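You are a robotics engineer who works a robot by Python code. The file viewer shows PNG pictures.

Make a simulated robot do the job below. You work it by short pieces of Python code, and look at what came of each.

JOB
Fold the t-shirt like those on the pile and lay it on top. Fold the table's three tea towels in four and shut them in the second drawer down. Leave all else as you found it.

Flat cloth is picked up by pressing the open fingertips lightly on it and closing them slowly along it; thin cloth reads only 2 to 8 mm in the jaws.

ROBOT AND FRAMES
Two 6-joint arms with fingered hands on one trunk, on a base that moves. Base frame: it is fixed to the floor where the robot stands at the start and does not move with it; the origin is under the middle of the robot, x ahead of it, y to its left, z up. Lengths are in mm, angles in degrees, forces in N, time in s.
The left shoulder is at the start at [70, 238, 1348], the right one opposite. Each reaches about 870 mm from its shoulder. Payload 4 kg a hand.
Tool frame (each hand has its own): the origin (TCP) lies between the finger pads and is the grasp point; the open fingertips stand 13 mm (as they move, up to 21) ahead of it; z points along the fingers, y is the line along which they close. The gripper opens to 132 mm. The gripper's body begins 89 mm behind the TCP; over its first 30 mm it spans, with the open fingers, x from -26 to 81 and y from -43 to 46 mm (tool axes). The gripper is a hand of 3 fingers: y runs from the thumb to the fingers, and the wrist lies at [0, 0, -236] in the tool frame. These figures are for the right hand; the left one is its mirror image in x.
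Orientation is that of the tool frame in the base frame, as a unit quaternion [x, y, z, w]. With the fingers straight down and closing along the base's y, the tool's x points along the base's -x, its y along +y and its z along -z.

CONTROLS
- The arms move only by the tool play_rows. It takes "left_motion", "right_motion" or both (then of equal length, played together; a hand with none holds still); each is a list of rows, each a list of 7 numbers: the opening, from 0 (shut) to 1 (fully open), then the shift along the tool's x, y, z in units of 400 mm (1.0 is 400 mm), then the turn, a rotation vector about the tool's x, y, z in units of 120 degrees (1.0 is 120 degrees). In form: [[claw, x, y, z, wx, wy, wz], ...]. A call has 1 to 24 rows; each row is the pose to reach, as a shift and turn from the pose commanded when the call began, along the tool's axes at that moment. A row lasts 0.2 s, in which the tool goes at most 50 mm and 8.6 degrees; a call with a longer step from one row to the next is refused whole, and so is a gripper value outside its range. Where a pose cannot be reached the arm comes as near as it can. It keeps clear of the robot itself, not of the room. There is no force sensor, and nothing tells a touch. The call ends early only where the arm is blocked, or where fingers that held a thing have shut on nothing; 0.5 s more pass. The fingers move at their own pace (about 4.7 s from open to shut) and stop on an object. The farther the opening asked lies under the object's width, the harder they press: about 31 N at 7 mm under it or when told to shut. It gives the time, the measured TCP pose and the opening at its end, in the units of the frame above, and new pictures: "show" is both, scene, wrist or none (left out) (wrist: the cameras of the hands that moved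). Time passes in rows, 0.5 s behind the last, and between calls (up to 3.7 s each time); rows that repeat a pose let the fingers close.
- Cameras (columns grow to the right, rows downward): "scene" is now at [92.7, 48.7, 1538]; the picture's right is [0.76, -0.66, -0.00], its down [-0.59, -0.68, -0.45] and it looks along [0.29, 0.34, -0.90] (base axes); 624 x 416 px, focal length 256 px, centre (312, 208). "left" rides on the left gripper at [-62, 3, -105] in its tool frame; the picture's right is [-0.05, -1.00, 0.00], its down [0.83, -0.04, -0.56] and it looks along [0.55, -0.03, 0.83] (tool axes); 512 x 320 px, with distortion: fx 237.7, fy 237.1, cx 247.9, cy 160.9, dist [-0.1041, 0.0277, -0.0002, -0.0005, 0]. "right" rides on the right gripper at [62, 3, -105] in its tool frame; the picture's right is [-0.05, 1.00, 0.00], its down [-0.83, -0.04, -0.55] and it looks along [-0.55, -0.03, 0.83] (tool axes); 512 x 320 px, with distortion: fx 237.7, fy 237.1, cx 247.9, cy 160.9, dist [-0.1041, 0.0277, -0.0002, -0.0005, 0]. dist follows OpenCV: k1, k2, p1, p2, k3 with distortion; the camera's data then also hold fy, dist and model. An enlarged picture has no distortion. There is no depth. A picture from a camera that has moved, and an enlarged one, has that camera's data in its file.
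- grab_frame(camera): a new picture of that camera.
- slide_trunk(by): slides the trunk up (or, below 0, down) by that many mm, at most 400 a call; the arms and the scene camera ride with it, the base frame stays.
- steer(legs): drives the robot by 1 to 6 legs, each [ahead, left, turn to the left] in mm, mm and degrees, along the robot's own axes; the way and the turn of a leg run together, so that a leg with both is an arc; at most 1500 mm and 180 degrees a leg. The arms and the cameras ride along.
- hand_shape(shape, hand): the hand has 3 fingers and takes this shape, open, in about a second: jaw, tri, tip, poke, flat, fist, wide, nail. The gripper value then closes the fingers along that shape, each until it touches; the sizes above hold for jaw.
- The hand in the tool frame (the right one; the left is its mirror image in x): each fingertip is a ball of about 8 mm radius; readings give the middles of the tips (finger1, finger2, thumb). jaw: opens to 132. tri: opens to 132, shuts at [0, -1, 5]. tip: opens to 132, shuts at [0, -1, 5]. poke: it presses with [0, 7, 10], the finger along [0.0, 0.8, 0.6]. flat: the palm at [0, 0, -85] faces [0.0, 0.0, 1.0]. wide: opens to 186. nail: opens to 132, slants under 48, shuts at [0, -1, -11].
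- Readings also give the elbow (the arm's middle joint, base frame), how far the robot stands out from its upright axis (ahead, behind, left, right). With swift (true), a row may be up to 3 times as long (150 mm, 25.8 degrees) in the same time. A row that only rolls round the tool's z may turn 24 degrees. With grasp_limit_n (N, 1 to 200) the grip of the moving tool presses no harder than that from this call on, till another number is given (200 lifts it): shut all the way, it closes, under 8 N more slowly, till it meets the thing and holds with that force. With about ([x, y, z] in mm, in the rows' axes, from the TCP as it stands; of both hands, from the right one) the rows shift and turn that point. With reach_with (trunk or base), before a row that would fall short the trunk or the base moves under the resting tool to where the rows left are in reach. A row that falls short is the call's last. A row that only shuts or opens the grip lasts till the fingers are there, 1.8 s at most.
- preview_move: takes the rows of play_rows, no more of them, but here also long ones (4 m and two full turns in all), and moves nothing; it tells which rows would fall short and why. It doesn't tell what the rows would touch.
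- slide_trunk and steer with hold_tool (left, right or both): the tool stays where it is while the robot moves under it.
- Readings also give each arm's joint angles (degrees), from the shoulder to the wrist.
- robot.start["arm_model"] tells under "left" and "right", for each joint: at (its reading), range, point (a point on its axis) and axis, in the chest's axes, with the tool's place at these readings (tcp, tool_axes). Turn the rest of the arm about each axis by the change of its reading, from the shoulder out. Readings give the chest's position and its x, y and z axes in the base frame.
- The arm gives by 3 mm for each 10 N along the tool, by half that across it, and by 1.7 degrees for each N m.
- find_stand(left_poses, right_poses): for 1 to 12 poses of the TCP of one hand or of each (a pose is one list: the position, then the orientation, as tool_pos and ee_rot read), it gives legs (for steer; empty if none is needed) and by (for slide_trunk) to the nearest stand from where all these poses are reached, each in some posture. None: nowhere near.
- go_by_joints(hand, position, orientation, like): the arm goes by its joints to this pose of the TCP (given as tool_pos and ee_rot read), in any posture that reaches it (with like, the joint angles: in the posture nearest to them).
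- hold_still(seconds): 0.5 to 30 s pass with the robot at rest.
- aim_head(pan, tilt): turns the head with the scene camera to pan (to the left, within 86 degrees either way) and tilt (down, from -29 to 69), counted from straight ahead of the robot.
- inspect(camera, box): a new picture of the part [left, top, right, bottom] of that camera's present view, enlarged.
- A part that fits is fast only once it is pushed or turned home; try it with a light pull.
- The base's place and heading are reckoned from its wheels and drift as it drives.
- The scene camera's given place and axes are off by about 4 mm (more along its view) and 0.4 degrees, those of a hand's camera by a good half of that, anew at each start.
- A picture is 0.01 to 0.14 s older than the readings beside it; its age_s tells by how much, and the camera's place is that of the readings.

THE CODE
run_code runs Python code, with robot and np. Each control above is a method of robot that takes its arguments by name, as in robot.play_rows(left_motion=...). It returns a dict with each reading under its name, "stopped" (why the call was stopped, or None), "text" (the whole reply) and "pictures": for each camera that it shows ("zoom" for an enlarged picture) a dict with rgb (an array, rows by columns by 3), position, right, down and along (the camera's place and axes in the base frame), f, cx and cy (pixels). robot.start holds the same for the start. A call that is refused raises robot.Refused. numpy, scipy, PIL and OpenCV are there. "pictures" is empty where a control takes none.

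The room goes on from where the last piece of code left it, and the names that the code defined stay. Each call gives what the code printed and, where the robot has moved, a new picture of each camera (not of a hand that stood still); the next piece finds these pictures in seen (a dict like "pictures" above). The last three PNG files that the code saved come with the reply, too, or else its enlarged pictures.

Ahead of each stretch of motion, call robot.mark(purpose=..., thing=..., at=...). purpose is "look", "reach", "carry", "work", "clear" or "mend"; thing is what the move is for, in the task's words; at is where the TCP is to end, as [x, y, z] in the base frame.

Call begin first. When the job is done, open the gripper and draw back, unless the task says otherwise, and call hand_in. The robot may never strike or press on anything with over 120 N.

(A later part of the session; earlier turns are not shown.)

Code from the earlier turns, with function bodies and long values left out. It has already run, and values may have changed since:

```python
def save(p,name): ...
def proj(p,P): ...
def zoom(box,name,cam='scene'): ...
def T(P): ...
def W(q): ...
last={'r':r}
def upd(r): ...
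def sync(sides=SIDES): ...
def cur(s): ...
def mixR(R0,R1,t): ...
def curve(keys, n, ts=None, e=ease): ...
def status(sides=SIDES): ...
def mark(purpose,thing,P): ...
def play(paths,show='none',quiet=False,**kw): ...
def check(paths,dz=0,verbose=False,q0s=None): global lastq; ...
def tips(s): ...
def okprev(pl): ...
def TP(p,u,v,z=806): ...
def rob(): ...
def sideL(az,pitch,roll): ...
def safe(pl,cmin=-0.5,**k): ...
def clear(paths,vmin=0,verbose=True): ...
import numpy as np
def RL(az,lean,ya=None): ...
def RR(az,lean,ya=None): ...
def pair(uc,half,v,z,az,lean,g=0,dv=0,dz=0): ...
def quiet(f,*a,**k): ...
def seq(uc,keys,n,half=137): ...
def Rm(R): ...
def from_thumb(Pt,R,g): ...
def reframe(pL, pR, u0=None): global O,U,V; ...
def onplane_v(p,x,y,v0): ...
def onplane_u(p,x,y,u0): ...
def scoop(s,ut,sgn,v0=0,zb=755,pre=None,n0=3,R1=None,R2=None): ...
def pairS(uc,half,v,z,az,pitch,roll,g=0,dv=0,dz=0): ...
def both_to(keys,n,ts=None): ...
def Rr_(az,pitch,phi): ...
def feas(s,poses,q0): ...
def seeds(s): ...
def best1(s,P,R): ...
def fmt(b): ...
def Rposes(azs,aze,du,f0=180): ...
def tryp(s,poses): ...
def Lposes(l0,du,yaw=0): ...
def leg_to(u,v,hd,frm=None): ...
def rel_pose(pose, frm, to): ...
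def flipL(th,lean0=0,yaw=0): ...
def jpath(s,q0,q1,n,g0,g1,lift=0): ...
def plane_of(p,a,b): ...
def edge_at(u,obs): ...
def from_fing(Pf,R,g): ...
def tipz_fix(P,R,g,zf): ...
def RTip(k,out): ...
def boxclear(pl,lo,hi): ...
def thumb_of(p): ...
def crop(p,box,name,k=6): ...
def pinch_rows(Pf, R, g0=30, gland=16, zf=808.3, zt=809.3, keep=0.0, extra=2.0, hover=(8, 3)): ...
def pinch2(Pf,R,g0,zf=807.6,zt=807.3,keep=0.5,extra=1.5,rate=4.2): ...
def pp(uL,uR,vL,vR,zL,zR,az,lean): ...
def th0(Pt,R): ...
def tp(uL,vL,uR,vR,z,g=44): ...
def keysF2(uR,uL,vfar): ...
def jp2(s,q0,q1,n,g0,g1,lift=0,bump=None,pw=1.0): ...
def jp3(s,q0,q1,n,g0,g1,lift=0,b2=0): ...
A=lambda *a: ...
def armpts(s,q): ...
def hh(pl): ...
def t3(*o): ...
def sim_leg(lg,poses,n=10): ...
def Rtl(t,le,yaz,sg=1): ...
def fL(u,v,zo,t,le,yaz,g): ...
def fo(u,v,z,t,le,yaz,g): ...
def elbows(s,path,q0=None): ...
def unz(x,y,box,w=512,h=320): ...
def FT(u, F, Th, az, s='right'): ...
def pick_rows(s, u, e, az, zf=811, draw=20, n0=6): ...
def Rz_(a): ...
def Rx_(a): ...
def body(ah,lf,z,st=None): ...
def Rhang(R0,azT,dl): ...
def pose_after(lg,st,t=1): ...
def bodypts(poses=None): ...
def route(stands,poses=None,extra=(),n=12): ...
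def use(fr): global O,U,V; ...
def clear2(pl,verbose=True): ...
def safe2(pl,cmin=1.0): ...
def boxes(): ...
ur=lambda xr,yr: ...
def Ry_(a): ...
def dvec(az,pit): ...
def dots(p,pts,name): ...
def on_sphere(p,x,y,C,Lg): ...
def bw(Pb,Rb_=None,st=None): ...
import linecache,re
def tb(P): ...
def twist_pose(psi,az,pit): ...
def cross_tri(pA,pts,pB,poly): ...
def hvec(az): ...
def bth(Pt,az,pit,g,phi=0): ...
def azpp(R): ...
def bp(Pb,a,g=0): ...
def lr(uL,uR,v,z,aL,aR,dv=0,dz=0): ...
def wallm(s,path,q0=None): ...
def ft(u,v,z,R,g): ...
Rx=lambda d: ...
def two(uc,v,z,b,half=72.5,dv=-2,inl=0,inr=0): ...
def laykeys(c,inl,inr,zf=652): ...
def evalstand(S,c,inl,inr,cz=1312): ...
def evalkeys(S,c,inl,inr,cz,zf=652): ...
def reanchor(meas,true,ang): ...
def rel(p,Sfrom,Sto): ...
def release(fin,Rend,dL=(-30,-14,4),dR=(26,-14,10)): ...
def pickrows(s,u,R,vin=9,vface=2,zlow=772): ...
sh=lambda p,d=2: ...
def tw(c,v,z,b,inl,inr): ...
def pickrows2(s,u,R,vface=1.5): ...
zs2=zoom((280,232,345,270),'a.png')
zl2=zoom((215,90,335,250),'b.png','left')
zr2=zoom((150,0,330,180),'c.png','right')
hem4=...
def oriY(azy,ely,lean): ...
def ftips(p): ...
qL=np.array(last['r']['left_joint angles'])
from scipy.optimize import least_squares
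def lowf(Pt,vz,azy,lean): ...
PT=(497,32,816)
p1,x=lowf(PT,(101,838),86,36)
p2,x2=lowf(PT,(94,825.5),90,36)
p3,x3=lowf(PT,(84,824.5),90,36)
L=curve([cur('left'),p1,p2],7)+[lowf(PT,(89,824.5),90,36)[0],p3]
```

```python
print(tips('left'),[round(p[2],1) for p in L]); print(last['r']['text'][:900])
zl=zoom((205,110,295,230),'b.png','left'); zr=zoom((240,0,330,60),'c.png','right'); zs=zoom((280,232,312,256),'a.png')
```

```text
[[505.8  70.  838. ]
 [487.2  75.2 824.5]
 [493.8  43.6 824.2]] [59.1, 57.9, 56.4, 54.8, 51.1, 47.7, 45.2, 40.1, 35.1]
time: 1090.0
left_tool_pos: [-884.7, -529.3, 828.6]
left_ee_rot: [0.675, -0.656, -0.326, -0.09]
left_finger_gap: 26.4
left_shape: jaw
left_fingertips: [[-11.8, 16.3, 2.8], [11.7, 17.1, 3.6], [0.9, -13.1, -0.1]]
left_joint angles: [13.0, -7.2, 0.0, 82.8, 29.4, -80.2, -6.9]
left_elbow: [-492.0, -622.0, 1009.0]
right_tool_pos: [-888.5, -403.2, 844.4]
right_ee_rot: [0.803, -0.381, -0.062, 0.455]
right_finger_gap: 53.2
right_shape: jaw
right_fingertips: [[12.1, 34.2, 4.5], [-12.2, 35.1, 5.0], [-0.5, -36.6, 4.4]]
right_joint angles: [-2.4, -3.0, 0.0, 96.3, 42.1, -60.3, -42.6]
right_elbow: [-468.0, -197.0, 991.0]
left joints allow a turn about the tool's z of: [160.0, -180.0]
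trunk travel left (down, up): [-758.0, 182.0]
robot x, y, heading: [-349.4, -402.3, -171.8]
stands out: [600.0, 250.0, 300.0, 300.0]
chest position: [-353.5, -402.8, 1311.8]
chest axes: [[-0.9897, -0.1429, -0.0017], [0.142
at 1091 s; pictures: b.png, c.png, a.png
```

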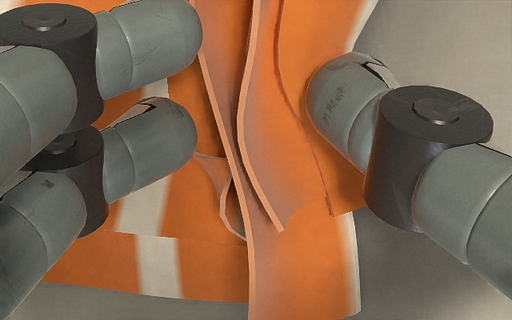

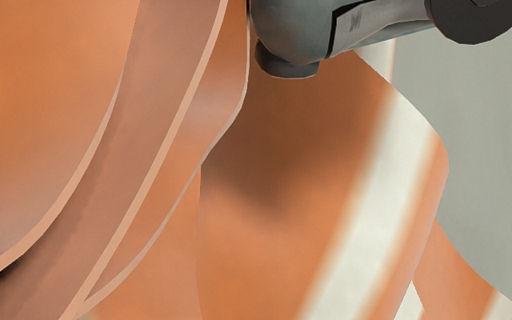

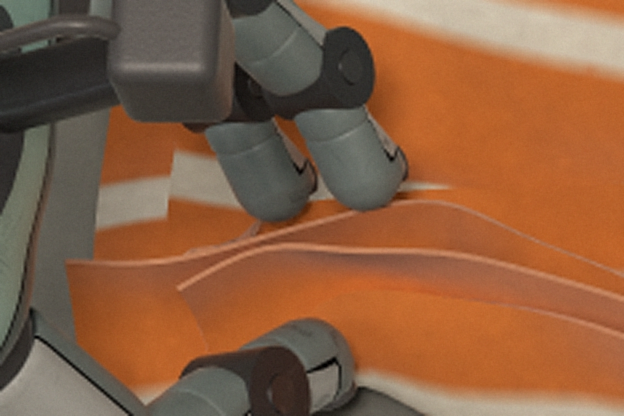

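```python
def fth(s,u,fvz,tvz,R0,yaw=0):
    x0=12 if s=='left' else -12
    def mk(x): return ft(u,tvz[0],tvz[1],Rz_(yaw)@Rx(-x[0])@R0,float(x[1]))
    def f(x):
        p=mk(x); t=p[0]+p[1]@A(x0,x[1]/2+8,5); return [t[1]-fvz[0],t[2]-fvz[1]]
    x=least_squares(f,[30,30]).x; return mk(x)
aL1=Rr_(47,20,0); aR1=Rr_(130,20,0)
kL=[fth('left',495,(68,825),(20,817),aL1,9),fth('left',493,(51,826),(1,814),aL1,4),fth('left',492,(34,825),(-13,802),aL1),fth('left',492,(18,823),(-15,788),aL1),fth('left',492,(5,821),(-14,780),aL1)]
kR=[fth('right',626,(70,848),(13,814),aR1),fth('right',626,(50,838),(-3,812),aR1),fth('right',626,(33,835),(-13,801),aR1),fth('right',626,(17,833),(-15,789),aR1),fth('right',626,(5,830),(-14,781),aR1)]
ts=[0,1.3,2.2,3.2,4.2,5]
pl={'left':curve([cur('left')]+kL,17,ts),'right':curve([cur('right')]+kR,17,ts)}
print([(azpp(k[1]),round(k[2]),ftips(k)) for k in kL]); print([(azpp(k[1]),round(k[2])) for k in kR])
print(check(pl),clear({s:sh(p,1.5) for s,p in pl.items()},verbose=False),hh(pl))
```

```text
[((np.float64(18.6), np.float64(49.5), np.float64(-59.8)), 30, [[509.1, 61.6, 838.5], [490.3, 68.0, 825.0]]), ((np.float64(17.6), np.float64(48.7), np.float64(-54.4)), 33, [[511.3, 42.1, 838.9], [493.0, 51.0, 826.0]]), ((np.float64(26.0), np.float64(44.5), np.float64(-37.5)), 34, [[513.3, 21.4, 835.4], [495.8, 34.0, 825.0]]), ((np.float64(40.5), np.float64(32.5), np.float64(-14.5)), 30, [[512.3, 2.4, 828.1], [494.7, 18.0, 823.0]]), ((np.float64(47.3), np.float64(19.2), np.float64(0.8)), 27, [[511.6, -11.4, 820.7], [494.0, 5.0, 821.0]])]
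[((np.float64(148.1), np.float64(44.7), np.float64(32.5)), 49), ((np.float64(151.5), np.float64(46.6), np.float64(37.2)), 41), ((np.float64(143.0), np.float64(40.8), np.float64(24.9)), 39), ((np.float64(133.6), np.float64(28.8), np.float64(8.6)), 36), ((np.float64(129.3), np.float64(17.4), np.float64(-2.3)), 34)]
left n 17 err 0.0@10 body 2.5@0 step 8 7.3 min [-14.  -7.  82.  30. -83. -93.] max [ 13.  -5.  95.  74. -41.  -8.]
right n 17 err 0.0@4 body 5.4@11 step 8 6.1 min [-17.  -4.  90.  35. -75. -97.] max [  3.  -3. 100.  80. -37. -27.]
True {'left': (2.5, 8, 2), 'right': (2.6, 7, 2)} 74.8
at 1091 s; pictures: none, as the robot has not moved
```

```python
kL=[fth('left',495,(68,825),(14,816),aL1,9),fth('left',493,(51,826),(-4,813),aL1,4),fth('left',492,(34,825),(-14,797),aL1),fth('left',492,(18,823),(-15,778),aL1),fth('left',492,(4,821),(-15,767),aL1)]
kR=[fth('right',626,(70,848),(11,814),aR1),fth('right',626,(52,838),(-8,810),aR1),fth('right',626,(35,835),(-14,792),aR1),fth('right',626,(18,833),(-15,776),aR1),fth('right',626,(5,830),(-15,768),aR1)]
pl={'left':curve([cur('left')]+kL,17,ts),'right':curve([cur('right')]+kR,17,ts)}
print([round(k[2]) for k in kL],[round(k[2]) for k in kR]); c=clear({s:sh(p,1.5) for s,p in pl.items()})
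if check(pl) and okprev(pl) and min(v[0] for v in c.values())>1:
    r=play(pl,show='wrist')
    zs=zoom((265,225,365,295),'a.png')
    zl=zoom((140,40,400,220),'b.png','left'); zr=zoom((120,40,380,220),'c.png','right')
```

```text
[37, 38, 37, 38, 39] [50, 48, 47, 48, 47]
clear {'left': (3.7, 8, 2), 'right': (2.4, 6, 2)}
left n 17 err 0.0@8 body 2.5@0 step 8 8.0 min [ -14.   -7.   82.   30.  -84. -103.] max [ 13.  -5.  95.  81. -40.  -8.]
right n 17 err 0.0@8 body 5.3@10 step 9 6.3 min [ -16.   -4.   88.   35.  -77. -103.] max [  3.  -3.  98.  85. -36. -26.]
left at [495.9 -12.8 796.1] off [-0.2 -0.1  0.6] ang 0.2 gap 39.2 tips [[-12.4, 28.4, 4.9], [11.6, 26.1, 5.0], [-1.0, -29.8, 3.6]] q [-14.1, -5.4, 0.0, 85.4, 79.9, -40.3, -102.1]
right at [620.7 -11.7 799.9] off [-0.5  0.4 -0.5] ang 0.1 gap 48.0 tips [[12.2, 32.0, 4.9], [-11.9, 31.5, 5.1], [-0.1, -33.6, 3.9]] q [-16.4, -3.3, 0.0, 87.5, 84.9, -36.3, -103.4]
t 1095.0 chest z 1311.8
at 1095 s; pictures: scene, right, left, a.png, b.png, c.png
```

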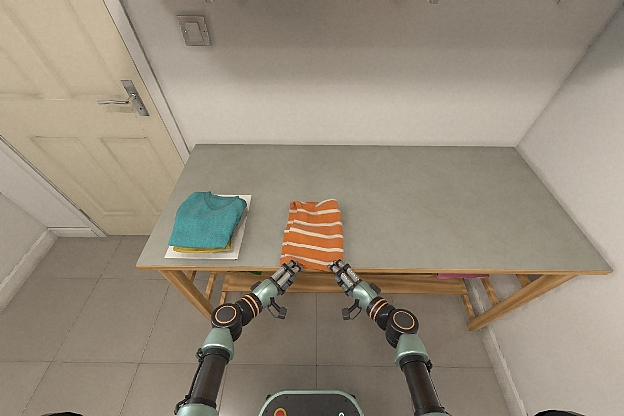

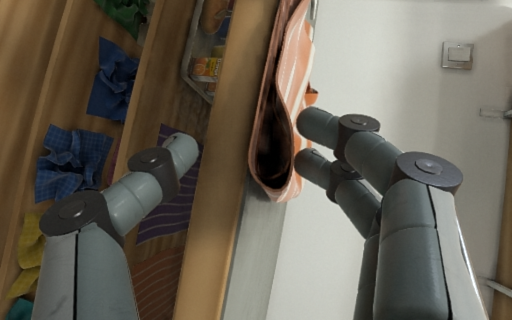

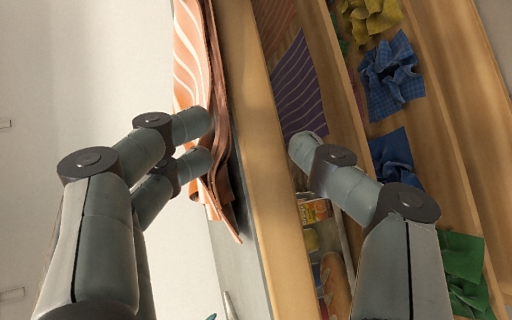

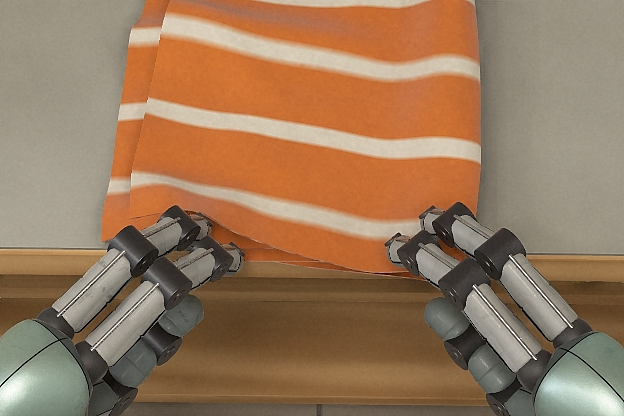

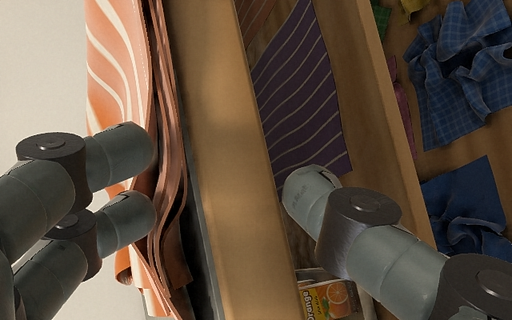

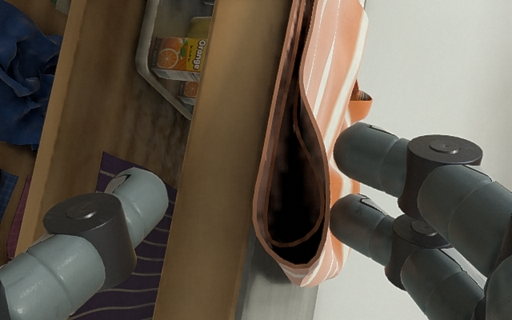

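```python
print('bottom hem',[TP(zs,x,y,804).round().tolist() for x,y in ((245,260),(330,268),(410,277))],'top',[TP(zs,x,y,814).round().tolist() for x,y in ((130,217),(215,222),(300,256),(380,272))],'3rd',TP(zs,103,241,806).round(),'edge',TP(zs,60,248,802).round(),TP(zs,560,254,802).round(),'crease',TP(zs,477,222,815).round())
aR1=Rr_(130,20,0)
Rr=[ft(626,v,z,aR1,g) for v,z,g in ((-10,778,46),(-8,788,42),(-8,796,39),(-7.5,802,37),(-5.5,807.5,35),(-2,811,33),(1,811.5,28),(2,811.5,21),(2,811.5,14),(2,811.5,7),(2,811.5,0),(2,811.5,0),(2,811.5,0))]
L=curve([cur('left'),ft(496,-18,762,Rr_(47,20,0),56),ft(500,-14,750,Rr_(47,18,0),78)],len(Rr))
pl={'left':L,'right':Rr}; c=clear({s:sh(p,1.5) for s,p in pl.items()})
if check(pl) and okprev(pl) and min(v[0] for v in c.values())>0.5:
    mark('reach','orange tea towel, crease end of the hem',Rr[-1][0])
    r=play(pl,show='wrist',grasp_limit_n=14)
    zr=zoom((140,60,360,220),'c.png','right')
```

```text
bottom hem [[520.0, -1.0, 804.0], [563.0, -5.0, 804.0], [604.0, -9.0, 804.0]] top [[460.0, 17.0, 814.0], [504.0, 15.0, 814.0], [548.0, -3.0, 814.0], [588.0, -12.0, 814.0]] 3rd [446.   8. 806.] edge [424.   6. 802.] [681.   6. 802.] crease [638.  16. 815.]
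clear {'left': (8.9, 0, 2), 'right': (0.9, 3, 2)}
left n 13 err 0.0@0 body 2.5@12 step 2 0.6 min [ -14.   -7.   85.   72.  -41. -102.] max [-12.  -5.  87.  80. -40. -93.]
right n 13 err 0.0@1 body 5.6@4 step 8 0.0 min [-16.  -4.  92.  66. -40. -87.] max [-15.  -3.  97.  72. -38. -80.]
left at [507.8  -5.7 797.1] off [0.2 0.2 0.2] ang 0.3 gap 77.2 tips [[-11.5, 47.3, 4.3], [12.5, 46.4, 4.9], [0.2, -47.1, 4.2]] q [-12.6, -6.9, 0.0, 85.0, 75.3, -41.0, -96.3]
right at [626.3   2.6 821.1] off [-0.1  1.1 -0.2] ang 0.2 gap 8.8 tips [[11.8, 7.9, 2.4], [-11.9, 8.9, 2.6], [-0.7, -7.7, 1.8]] q [-15.3, -2.7, 0.0, 93.5, 70.3, -38.6, -84.2]
t 1098.0 chest z 1311.7
at 1098 s; pictures: scene, right, left, c.png
```

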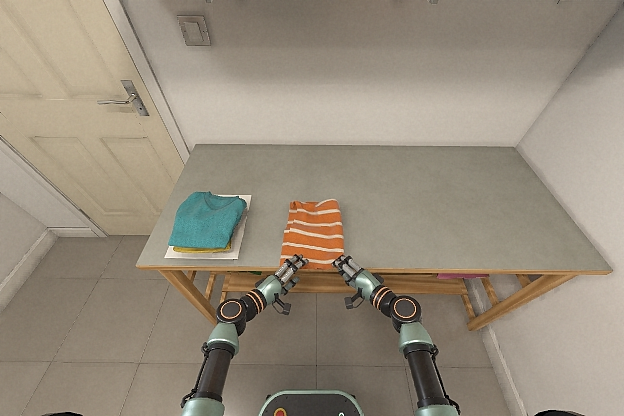

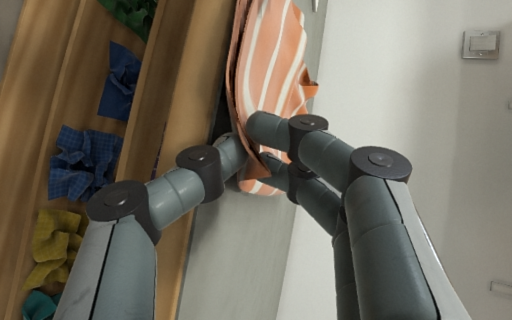

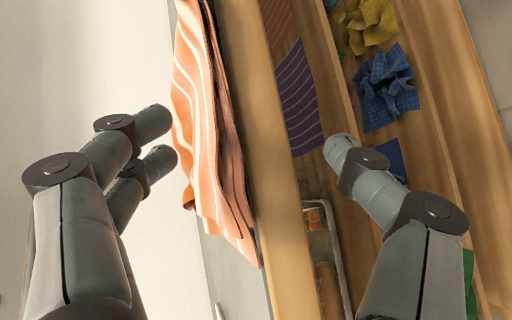

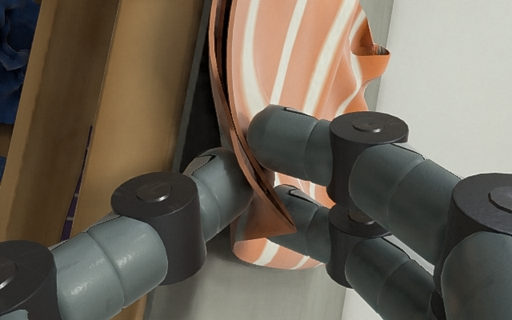

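```python
u0,v0,h0=[float(x) for x in rob()]
lg=route([(u0+44,v0-44,h0)])
mark('work','orange tea towel, draw it over the table edge',cur('right')[0]+A(44,-44,0))
r=upd(robot.steer(legs=lg)); sync(); print(r['stopped'],rob()); status()
zs=zoom((260,195,370,290),'a.png')
zl=zoom((140,20,400,240),'b.png','left'); zr=zoom((120,20,380,220),'c.png','right')
```

```text
{'wall': 570, 'counter': 362, 'table': -9, 'shelf': 402}
None (np.float64(595.9016229888895), np.float64(-530.3192571250291), np.float64(0.7976261413804195))
left at [552.1 -49.1 797.2] off [0. 0. 0.] ang 0.0 gap 77.2 tips [[-11.5, 47.3, 4.3], [12.5, 46.4, 4.9], [-0.2, -47.7, 4.6]] q [-12.7, -6.9, 0.0, 85.1, 75.2, -41.0, -96.3]
right at [670.6 -41.1 821. ] off [0. 0. 0.] ang 0.0 gap 5.2 tips [[12.3, 7.0, 3.0], [-11.5, 8.6, 3.9], [-0.6, -6.7, 2.1]] q [-15.3, -2.7, 0.0, 93.5, 70.3, -38.6, -84.2]
t 1099.6 chest z 1311.7
at 1100 s; pictures: scene, right, left, a.png, b.png, c.png
```

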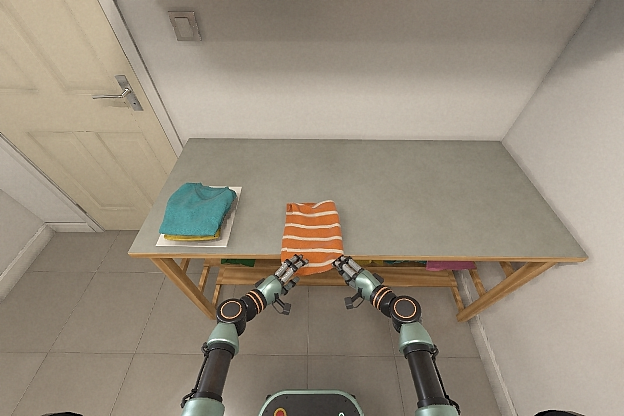

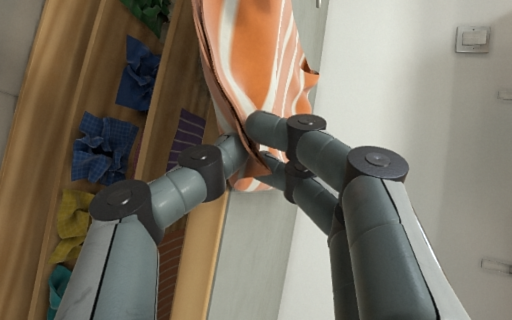

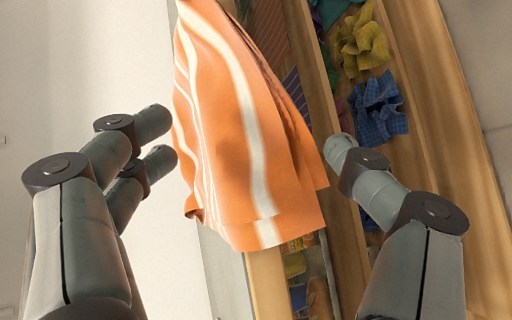

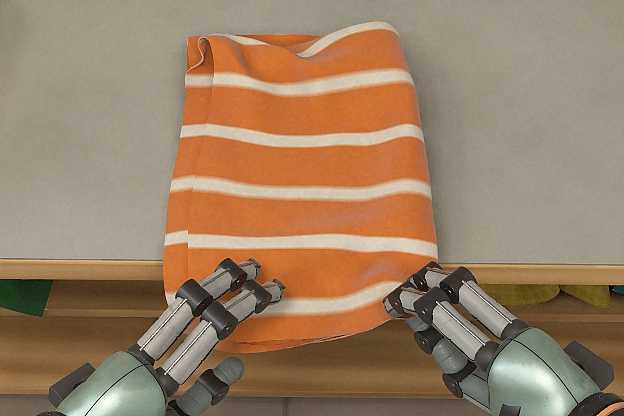

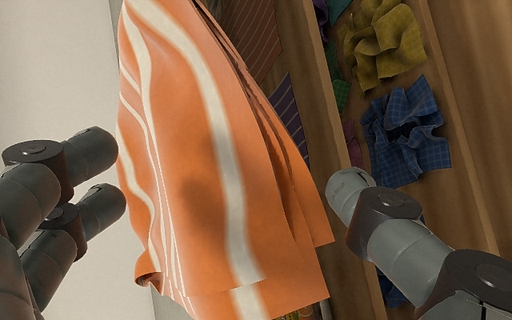

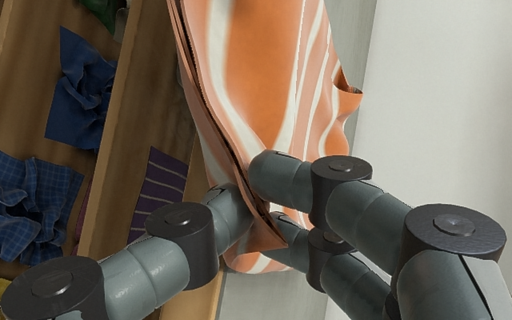

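```python
status()
```

```text
left at [552.1 -49.1 797.2] off [0. 0. 0.] ang 0.0 gap 77.2 tips [[-11.5, 47.3, 4.3], [12.5, 46.4, 4.9], [-0.2, -47.7, 4.6]] q [-12.7, -6.9, 0.0, 85.1, 75.2, -41.0, -96.3]
right at [670.6 -41.1 821. ] off [0. 0. 0.] ang 0.0 gap 5.2 tips [[12.3, 7.0, 3.0], [-11.5, 8.6, 3.9], [-0.6, -6.7, 2.1]] q [-15.3, -2.7, 0.0, 93.5, 70.3, -38.6, -84.2]
t 1099.6 chest z 1311.7
at 1100 s; pictures: none, as the robot has not moved
```

```python
ps=robot.grab_frame(camera='scene')['pictures']['scene']; pl_=robot.grab_frame(camera='left')['pictures']['left']; pr_=robot.grab_frame(camera='right')['pictures']['right']
save(ps,'s.png'); save(pl_,'l.png'); save(pr_,'r.png')
print(tips('left'),tips('right'))
```

```text
[[573.5 -43.2 840.8]
 [556.2 -26.6 839.8]
 [545.  -56.9 750.5]] [[657.8 -45.  826.5]
 [675.1 -28.6 827.8]
 [671.2 -40.9 814. ]]
at 1100 s; pictures: s.png, l.png, r.png
```

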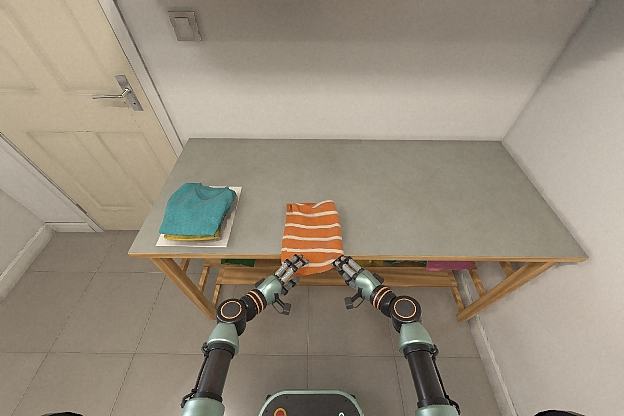

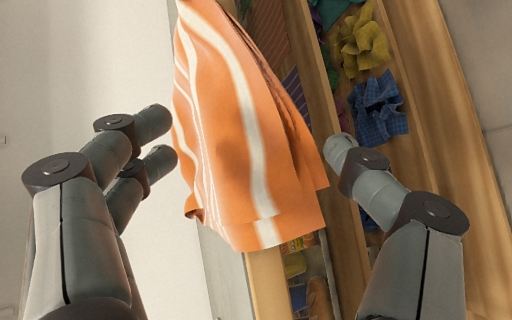

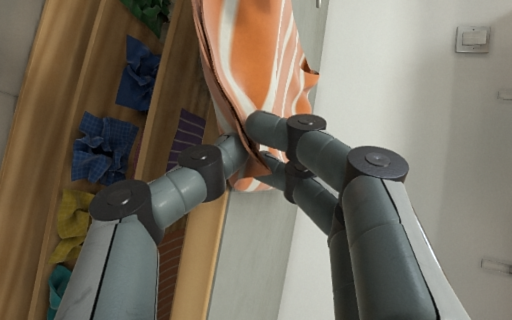

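```python
zs=zoom([262,190,366,290],'zs.png'); zl=zoom([150,40,400,290],'zl.png','left'); zr=zoom([160,20,380,240],'zr.png','right')
print(zs['rgb'].shape,zl['rgb'].shape,zr['rgb'].shape)
```

```text
(416, 624, 3) (320, 512, 3) (320, 512, 3)
at 1100 s; pictures: zs.png, zl.png, zr.png
```

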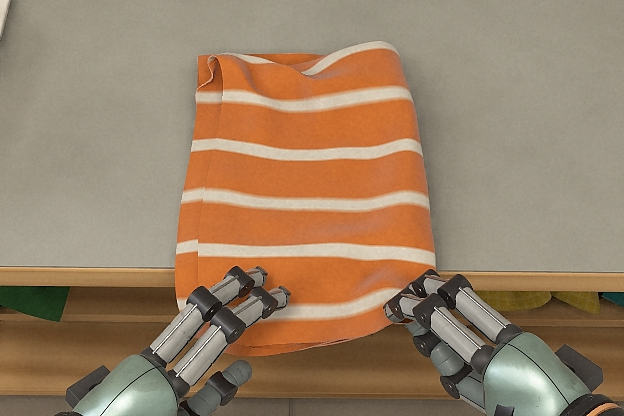

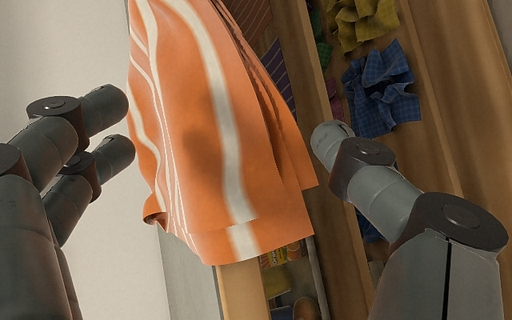

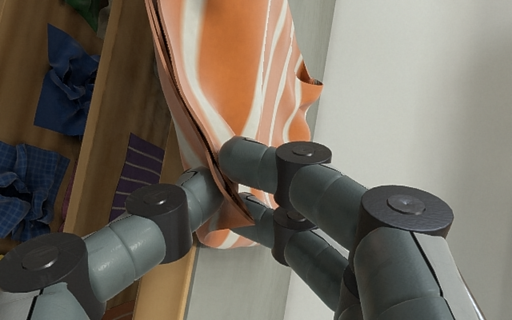

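```python
zl2=zoom([240,120,370,250],'zl2.png','left'); zs2=zoom([274,245,334,285],'zs2.png')
for nm,px in dict(c3=(313,233),cb=(319,184),ct=(298,178),edge=(214,264),top_l=(257,219)).items():
    print(nm,[np.round(onplane_v(zl,*px,v),0) for v in (-10,-20,-30,-40)])
```

```text
c3 [array([496., -10., 738.]), array([499., -20., 745.]), array([501., -30., 751.]), array([503., -40., 757.])]
cb [array([524., -10., 727.]), array([524., -20., 734.]), array([525., -30., 741.]), array([525., -40., 748.])]
ct [array([530., -10., 741.]), array([530., -20., 747.]), array([530., -30., 753.]), array([530., -40., 759.])]
edge [array([493., -10., 800.]), array([496., -20., 803.]), array([498., -30., 805.]), array([500., -40., 807.])]
top_l [array([511., -10., 772.]), array([512., -20., 776.]), array([514., -30., 780.]), array([515., -40., 784.])]
at 1100 s; pictures: zl2.png, zs2.png
```

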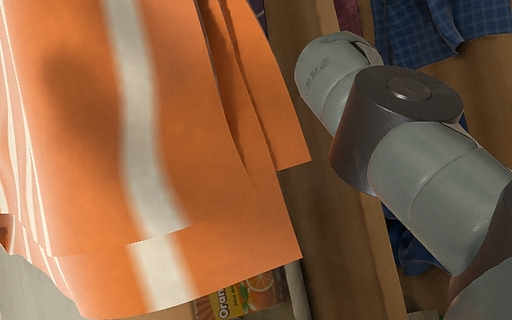

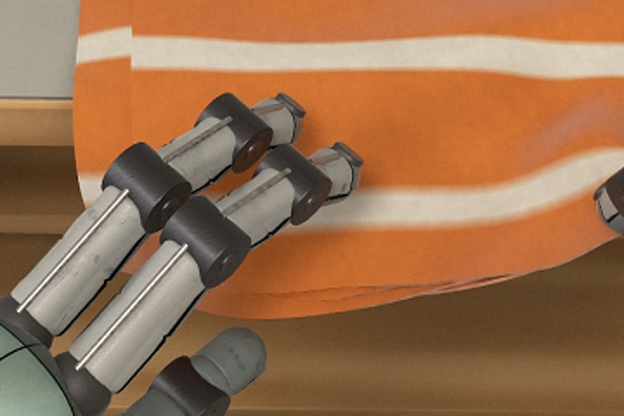

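```python
poly=[(85,220),(110,262),(160,292),(205,308),(240,316),(280,318),(330,313),(400,302),(460,291),(540,272),(620,237)]
print(cross_tri(zl2,[(311,161),(295,115),(275,60),(255,8),(302,257),(280,185),(255,120),(245,175),(220,110)],zs2,poly))
print(cross_tri(zl,[(319,184),(300,135),(280,90),(262,55),(240,20)],zs2,poly))
for px in [(76,100),(131,100),(131,30),(78,35)]: print(px,TP(zs2,*px,808))
for px in [(197,55),(395,45),(432,250),(176,262),(198,262)]: print(px,TP(zs,*px,808))
```

```text
[(array([524.1, -32.7, 743.1]), np.float64(0.1)), (array([536.4, -38.9, 749.1]), np.float64(0.2)), (array([550.8, -42.4, 753.6]), np.float64(0.2)), (array([564.5, -42.4, 756. ]), np.float64(0.0)), (array([497.6, -18. , 742.7]), np.float64(0.1)), (array([520.1, -37.2, 756.5]), np.float64(0.1)), (array([536.6, -46.1, 764.7]), np.float64(0.1)), (array([524.3, -44.4, 769.3]), np.float64(0.2)), (array([539.6, -52. , 776.1]), np.float64(0.0))]
[(array([524.7, -32.8, 742.9]), np.float64(0.2)), (array([550.4, -42.7, 754.2]), np.float64(0.1)), (array([574. , -42.8, 760. ]), np.float64(0.1)), (array([593.7, -41.4, 764.9]), np.float64(0.2)), (array([613.1, -41.1, 773. ]), np.float64(0.1))]
(76, 100) [491.7   1.5 808. ]
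(131, 100) [508.3   1.7 808. ]
(131, 30) [506.5  26.1 808. ]
(78, 35) [490.3  24.2 808. ]
(197, 55) [491.2 215.8 808. ]
(395, 45) [667.  229.8 808. ]
(432, 250) [686.2  20.2 808. ]
(176, 262) [491.1   7.4 808. ]
(198, 262) [507.8   7.6 808. ]
at 1100 s; pictures: none, as the robot has not moved
```

```python
ks=sorted(int(k[4:]) for k in linecache.cache if k.startswith('code') and k[4:].isdigit())
print(ks[-1])
hits=[k for k in ks if 'grasp_limit_n=18' in ''.join(linecache.cache['code%d'%k][2])]
print(hits)
hits2=[k for k in ks if 'robot.steer' in ''.join(linecache.cache['code%d'%k][2])]
print(hits2)
```

```text
553
[491, 518, 553]
[5, 18, 61, 89, 105, 113, 114, 123, 129, 143, 145, 151, 171, 172, 186, 205, 206, 212, 217, 218, 221, 230, 232, 236, 242, 245, 271, 281, 293, 314, 326, 330, 342, 353, 372, 390, 419, 441, 447, 464, 467, 478, 486, 498, 501, 508, 520, 523, 534, 547, 553]
at 1100 s; pictures: none, as the robot has not moved
```

```python
RL0=cur('left')[1]; RR0=cur('right')[1]
aLp=Rr_(52,15,0); aRp=Rr_(128,15,0)
L=curve([cur('left'),ft(544,-52,732,mixR(RL0,aLp,0.4),90),ft(544,-30,728,mixR(RL0,aLp,0.8),94),ft(545,-6,730,aLp,94)],16,ts=[0,1,1.6,2.3])
Rr=curve([cur('right'),ft(672,-43,800,RR0,30),ft(673,-43,765,mixR(RR0,aRp,0.5),66),ft(673,-32,744,mixR(RR0,aRp,0.9),84),ft(672,-6,744,aRp,84)],16,ts=[0,1,2,2.8,3.6],e=lambda x:x)
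pl={'left':L,'right':Rr}
print([round(p[2]) for p in Rr]); print([thumb_of(p).round().tolist() for p in L[::3]])
print(clear({s:sh(p) for s,p in pl.items()},verbose=False),hh(pl))
print(check(pl),okprev(pl))
```

```text
[7, 14, 20, 27, 34, 43, 51, 59, 67, 72, 77, 82, 84, 84, 84, 84]
[[544.0, -57.0, 748.0], [544.0, -56.0, 740.0], [544.0, -52.0, 732.0], [544.0, -34.0, 728.0], [544.0, -17.0, 729.0], [545.0, -6.0, 730.0]]
{'left': (25.0, 9, 0), 'right': (18.7, 15, 2)} 57.1
left n 16 err 0.0@9 body 1.9@15 step 8 0.7 min [ -12.   -7.   72.   76.  -41. -107.] max [ -4.  -7.  84.  88. -35. -97.]
right n 16 err 0.0@1 body 6.1@7 step 9 0.6 min [ -15.   -3.   77.   69.  -39. -103.] max [ -6.  -3.  94.  89. -35. -83.]
True True
at 1100 s; pictures: scene
```

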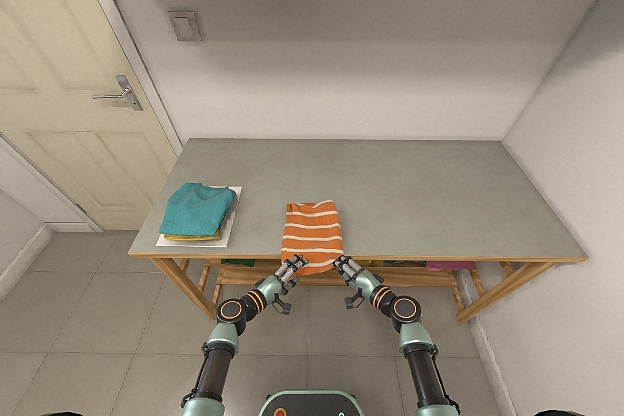

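```python
mark('reach','orange tea towel, hems',(672,-10,810))
r=play(pl,show='wrist')
zs=zoom((270,235,360,295),'a.png')
zl=zoom((140,30,400,220),'b.png','left'); zr=zoom((110,30,370,220),'c.png','right')
print(tips('left'),tips('right'))
```

```text
left at [551.3   2.3 784.7] off [-0.2 -0.1 -0.4] ang 0.3 gap 93.2 tips [[-11.9, 54.9, 6.0], [12.1, 53.3, 6.0], [0.1, -56.1, 3.2]] q [-4.4, -7.4, 0.0, 72.2, 87.1, -35.2, -107.3]
right at [666.4   1.5 794.3] off [0.2 0.2 0. ] ang 0.3 gap 81.6 tips [[11.7, 48.9, 5.1], [-12.4, 48.6, 5.0], [-0.1, -50.5, 4.2]] q [-6.5, -2.8, 0.0, 76.9, 88.4, -35.4, -102.8]
t 1103.2 chest z 1311.8
[[573.3  10.5 836.1]
 [554.2  25.1 834.7]
 [544.   -6.6 729.7]] [[646.3   8.1 840.2]
 [665.3  22.9 839.9]
 [672.2  -5.5 744.4]]
at 1103 s; pictures: scene, right, left, a.png, b.png, c.png
```

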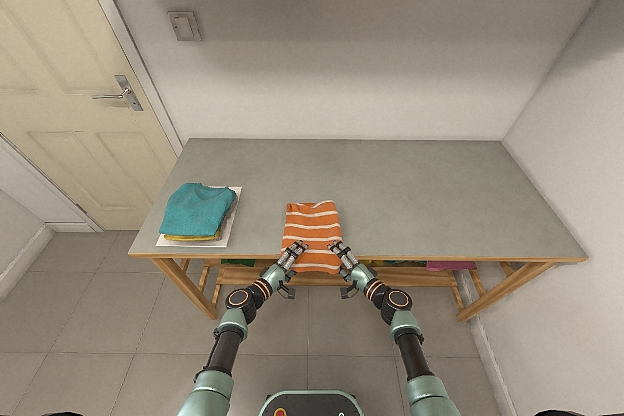

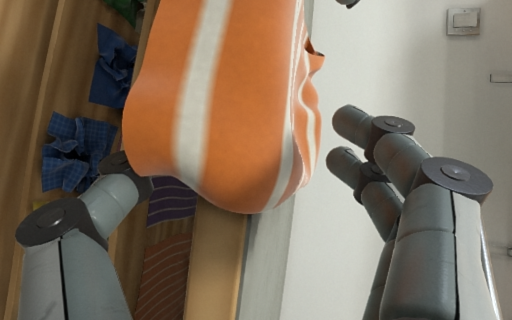

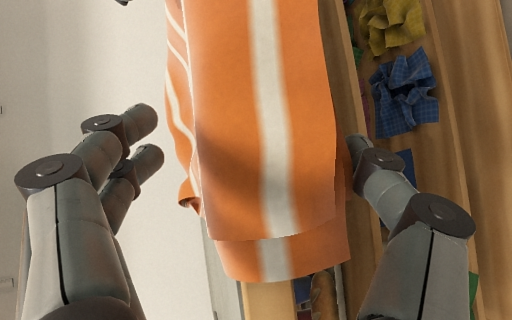

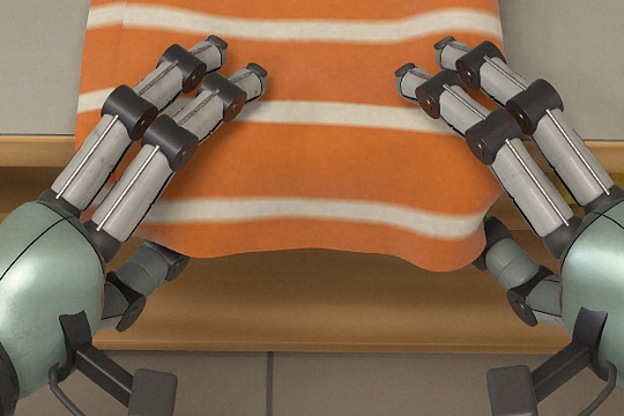

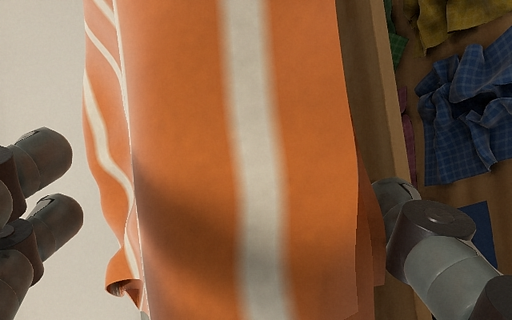

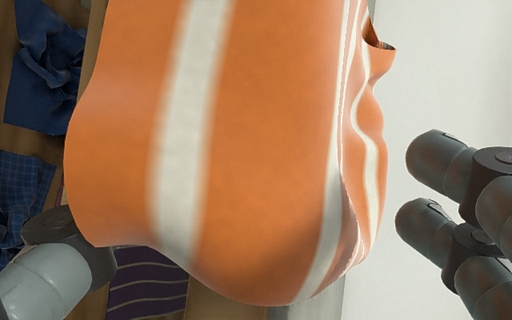

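```python
polyR=[(500,0),(503,70),(506,130),(503,185),(490,210),(485,235),(478,258),(455,271),(420,268),(390,254),(330,248)]
print(cross_tri(zr,[(96,246),(140,246),(180,268),(220,295),(260,305),(68,205),(66,150)],zs,polyR))
print([onplane_v(zl,385,287,v).round() for v in (-10,-20,-30)])
pL_=r['pictures']['left']
print('3rd corner',[onplane_v(pL_,351,259,v).round() for v in (-10,-20,-30)],'top corner',[onplane_v(pL_,335,222,v).round() for v in (-20,-30,-40)])
print(TP(zs,506,130,812),TP(zs,75,130,806))
```

```text
[(array([689.2,  16.2, 721.2]), np.float64(0.0)), (array([685.9,   1.3, 750.5]), np.float64(0.0)), (array([695. ,  42.4, 746.2]), np.float64(1.2)), (array([691.1, -10. , 786.3]), np.float64(10.4)), (array([690. , -17.9, 800.7]), np.float64(11.8)), (array([675.8, -25.1, 742.4]), np.float64(0.2)), (array([661.2, -31.9, 745.3]), np.float64(0.0))]
[array([518., -10., 736.]), array([520., -20., 744.]), array([522., -30., 751.])]
3rd corner [array([489., -10., 741.]), array([493., -20., 748.]), array([498., -30., 755.])] top corner [array([512., -20., 754.]), array([515., -30., 761.]), array([518., -40., 767.])]
[685.9   4.5 812. ] [490.1   5.6 806. ]
at 1103 s; pictures: none, as the robot has not moved
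```

```python
zr2=zoom((90,110,220,220),'c.png','right'); zs2=zoom((325,255,360,285),'a.png'); zl3=zoom((290,0,400,70),'b.png','left')
pr_=r['pictures']['right']
print(proj(pr_,W(tips('right')[2])[None]), proj(zr2,W(tips('right')[2])[None]), proj(zs2,W(tips('right')[2])[None]), T(pr_['position']))
```

```text
[[154.1 149.2]] [[260.8 114.5]] [[237.9 162. ]] [ 679.4 -115.7  825.2]
at 1103 s; pictures: c.png, a.png, b.png
```

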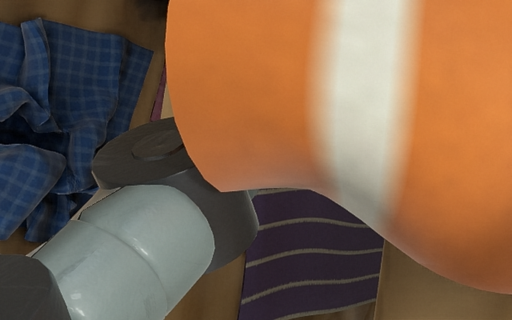

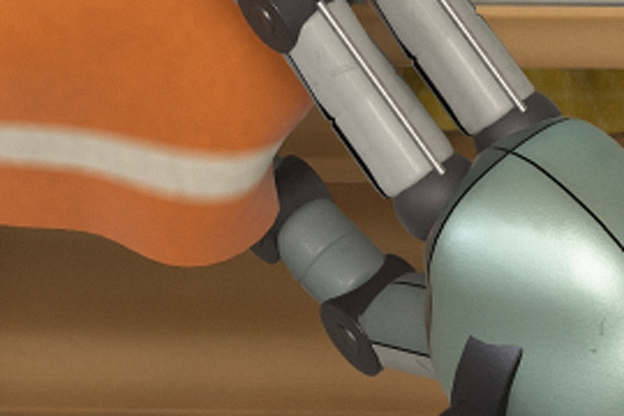

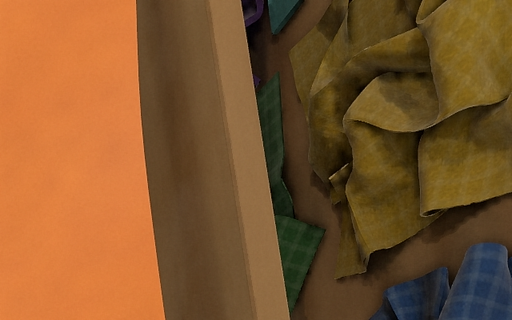

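```python
L=[ft(u,v,z,aLp,g) for u,v,z,g in ((544,-5,737,88),(544,-5,744,82),(544,-5,751,76),(544,-6,758,70),(543,-9,765,64),(543,-13,772,58),(543,-16,779,52),(543,-18,786,46),(543,-18,792,40),(543,-18,797,34),(543,-18,801,28),(543,-18,804,21),(543,-18,806,14),(543,-18,807,7),(543,-18,807,0),(543,-18,807,0),(543,-18,807,0),(543,-18,807,0))]
Rr=[ft(u,v,z,aRp,g) for u,v,z,g in ((671,-4,746,82),(669,-4,749,79),(667,-4,754,74),(666,-6,759,69),(665,-9,765,64),(665,-13,772,58),(665,-16,779,52),(665,-18,786,46),(665,-18,792,40),(665,-18,797,34),(665,-18,801,28),(665,-18,804,21),(665,-18,806,14),(665,-18,807,7),(665,-18,807,0),(665,-18,807,0),(665,-18,807,0),(665,-18,807,0))]
pl={'left':L,'right':Rr}
print(clear({s:sh(p) for s,p in pl.items()},verbose=False),hh(pl))
p1={s:p[:10] for s,p in pl.items()}; p2={s:p[10:] for s,p in pl.items()}
if check(pl) and okprev(pl):
    r=play(p1,show='wrist')
    zs=zoom((270,235,360,295),'a.png')
    zl=zoom((140,30,400,220),'b.png','left'); zr=zoom((110,30,370,220),'c.png','right')
```

```text
{'left': (3.8, 4, 2), 'right': (3.8, 4, 2)} 57.4
left n 18 err 0.0@11 body 1.5@8 step 6 0.0 min [ -11.   -8.   73.   77.  -37. -106.] max [ -5.  -7.  86.  86. -35. -95.]
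right n 18 err 0.0@11 body 5.2@7 step 6 0.0 min [ -12.   -4.   77.   80.  -36. -103.] max [ -6.  -3.  87.  88. -35. -94.]
left at [545.3 -15.8 823.1] off [ 0.5 -0.1 -0. ] ang 0.3 gap 35.6 tips [[-12.7, 26.9, 5.1], [11.9, 26.0, 4.8], [-1.0, -25.0, 4.8]] q [-10.5, -7.9, 0.0, 85.7, 76.5, -36.9, -95.0]
right at [663.1 -15.9 823.5] off [-0.1 -0.2  0.4] ang 0.3 gap 34.4 tips [[12.2, 25.1, 5.2], [-11.8, 24.9, 5.2], [0.3, -24.0, 3.0]] q [-11.5, -3.8, 0.0, 87.2, 80.0, -36.1, -93.7]
t 1105.9 chest z 1311.7
at 1106 s; pictures: scene, right, left, a.png, b.png, c.png
```

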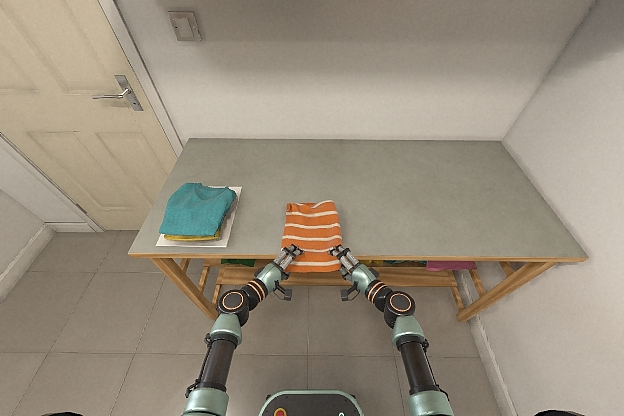

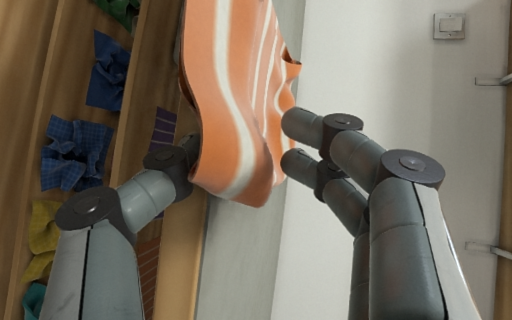

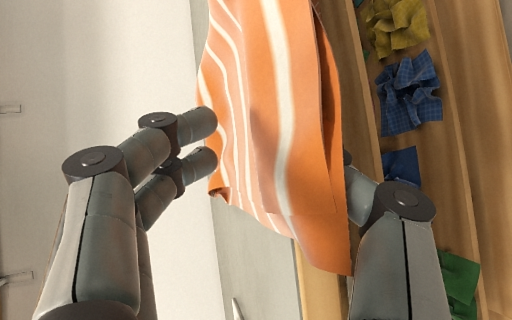

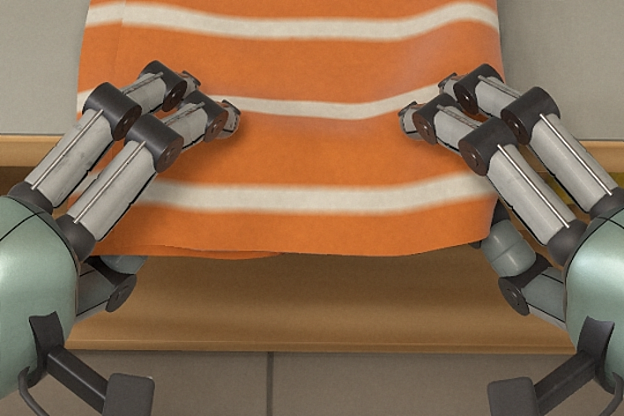

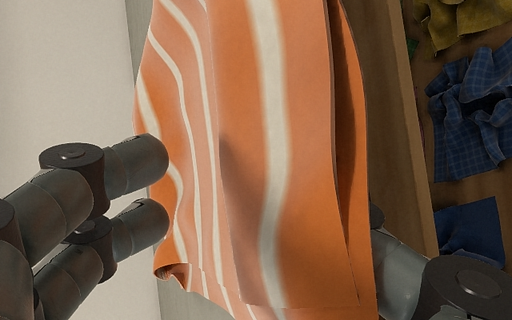

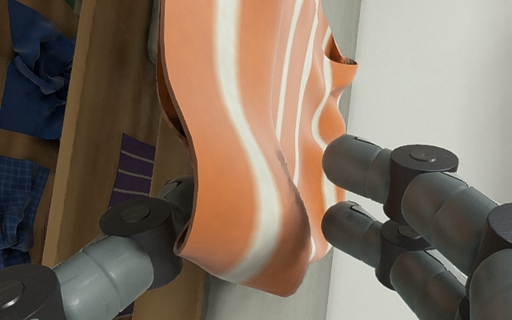

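```python
r=play(p2,show='wrist',grasp_limit_n=18)
zs=zoom((270,235,360,295),'a.png')
zl=zoom((140,30,400,220),'b.png','left'); zr=zoom((110,30,370,220),'c.png','right')
```

```text
left at [542.2 -19.2 817. ] off [ 0.1 -0.   0.3] ang 0.3 gap 0.0 tips [[-12.3, 6.2, 6.5], [11.8, 6.6, 7.2], [0.6, -14.6, 6.4]] q [-10.7, -7.3, 0.0, 84.8, 78.6, -36.8, -96.9]
right at [665.9 -19.  817.3] off [-0.1  0.2  0.6] ang 0.3 gap 8.8 tips [[12.1, 9.4, 3.5], [-11.7, 11.2, 3.6], [0.0, -8.3, 2.1]] q [-11.6, -3.3, 0.0, 86.1, 82.2, -35.9, -95.8]
t 1108.5 chest z 1311.8
at 1109 s; pictures: scene, right, left, a.png, b.png, c.png
```

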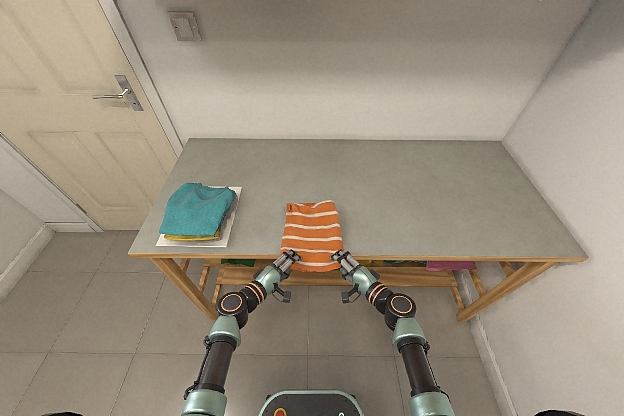

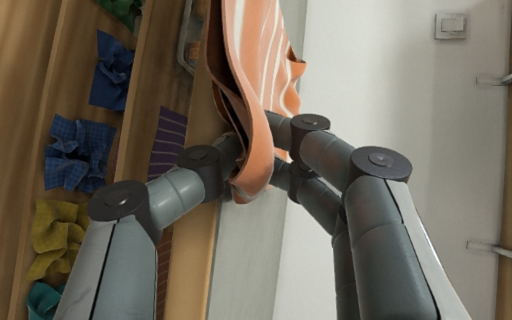

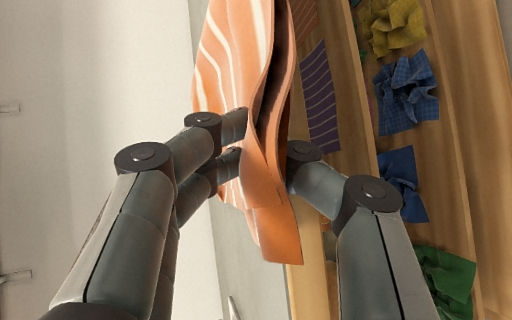

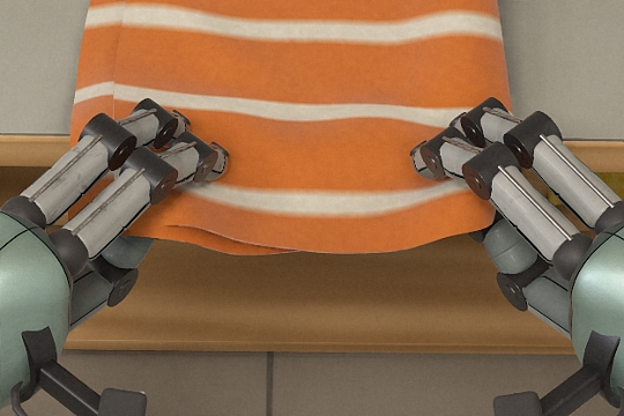

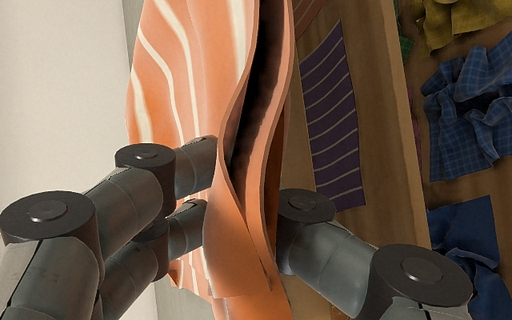

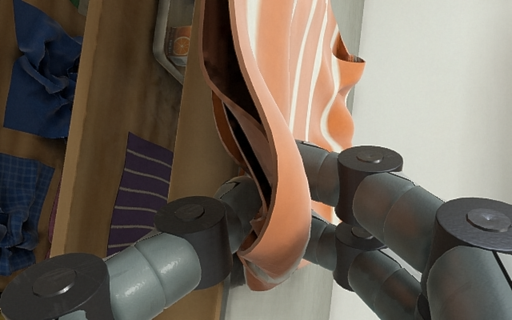

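```python
print(rob())
HF=62
ks=[two(604,-12,885,16,half=HF,dv=0,inl=-2,inr=-2),two(602,0,1010,36,half=HF,dv=0,inl=-9,inr=-9),two(597,0,1110,42,half=HF,dv=0,inl=-10,inr=-10)]
pl=both_to(ks,17)
if safe(pl):
    mark('carry','orange tea towel',(659,0,1110))
    r=play(pl,show='wrist')
    zs=zoom((255,150,375,280),'a.png'); zl=zoom((150,20,390,220),'b.png','left'); zr=zoom((120,20,360,220),'c.png','right')
```

```text
(np.float64(595.8153400746614), np.float64(-530.2072068741935), np.float64(0.7976261413804195))
left n 17 err 0.0@0 body 0.7@4 step 24 3.9 min [ -11.   -9.   87.   39. -107.  -90.] max [ 26.  -3. 114.  73. -38.  -0.]
right n 17 err 0.0@0 body 5.7@1 step 24 3.9 min [ -12.   -3.   89.   43. -106.  -89.] max [ 25.   1. 115.  77. -37.   2.]
clear {'left': (13.6, 0, 2), 'right': (13.6, 0, 2)}
left at [ 534.6   -0.8 1110.5] off [-0.4 -0.8  0.5] ang 0.4 gap 0.0 tips [[-11.6, 5.3, 6.3], [12.1, 7.2, 6.2], [0.4, -12.2, 4.6]] q [25.3, -3.6, 0.0, 115.1, 45.3, -107.7, 0.1]
right at [ 659.3    0.2 1110.3] off [0.3 0.2 0.3] ang 0.3 gap 8.0 tips [[12.1, 9.4, 3.5], [-12.0, 8.6, 3.7], [0.0, -8.3, 2.1]] q [24.8, 0.7, 0.0, 115.9, 48.9, -106.1, 2.9]
t 1113.1 chest z 1311.7
at 1115 s; pictures: scene, right, left, a.png, b.png, c.png
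```

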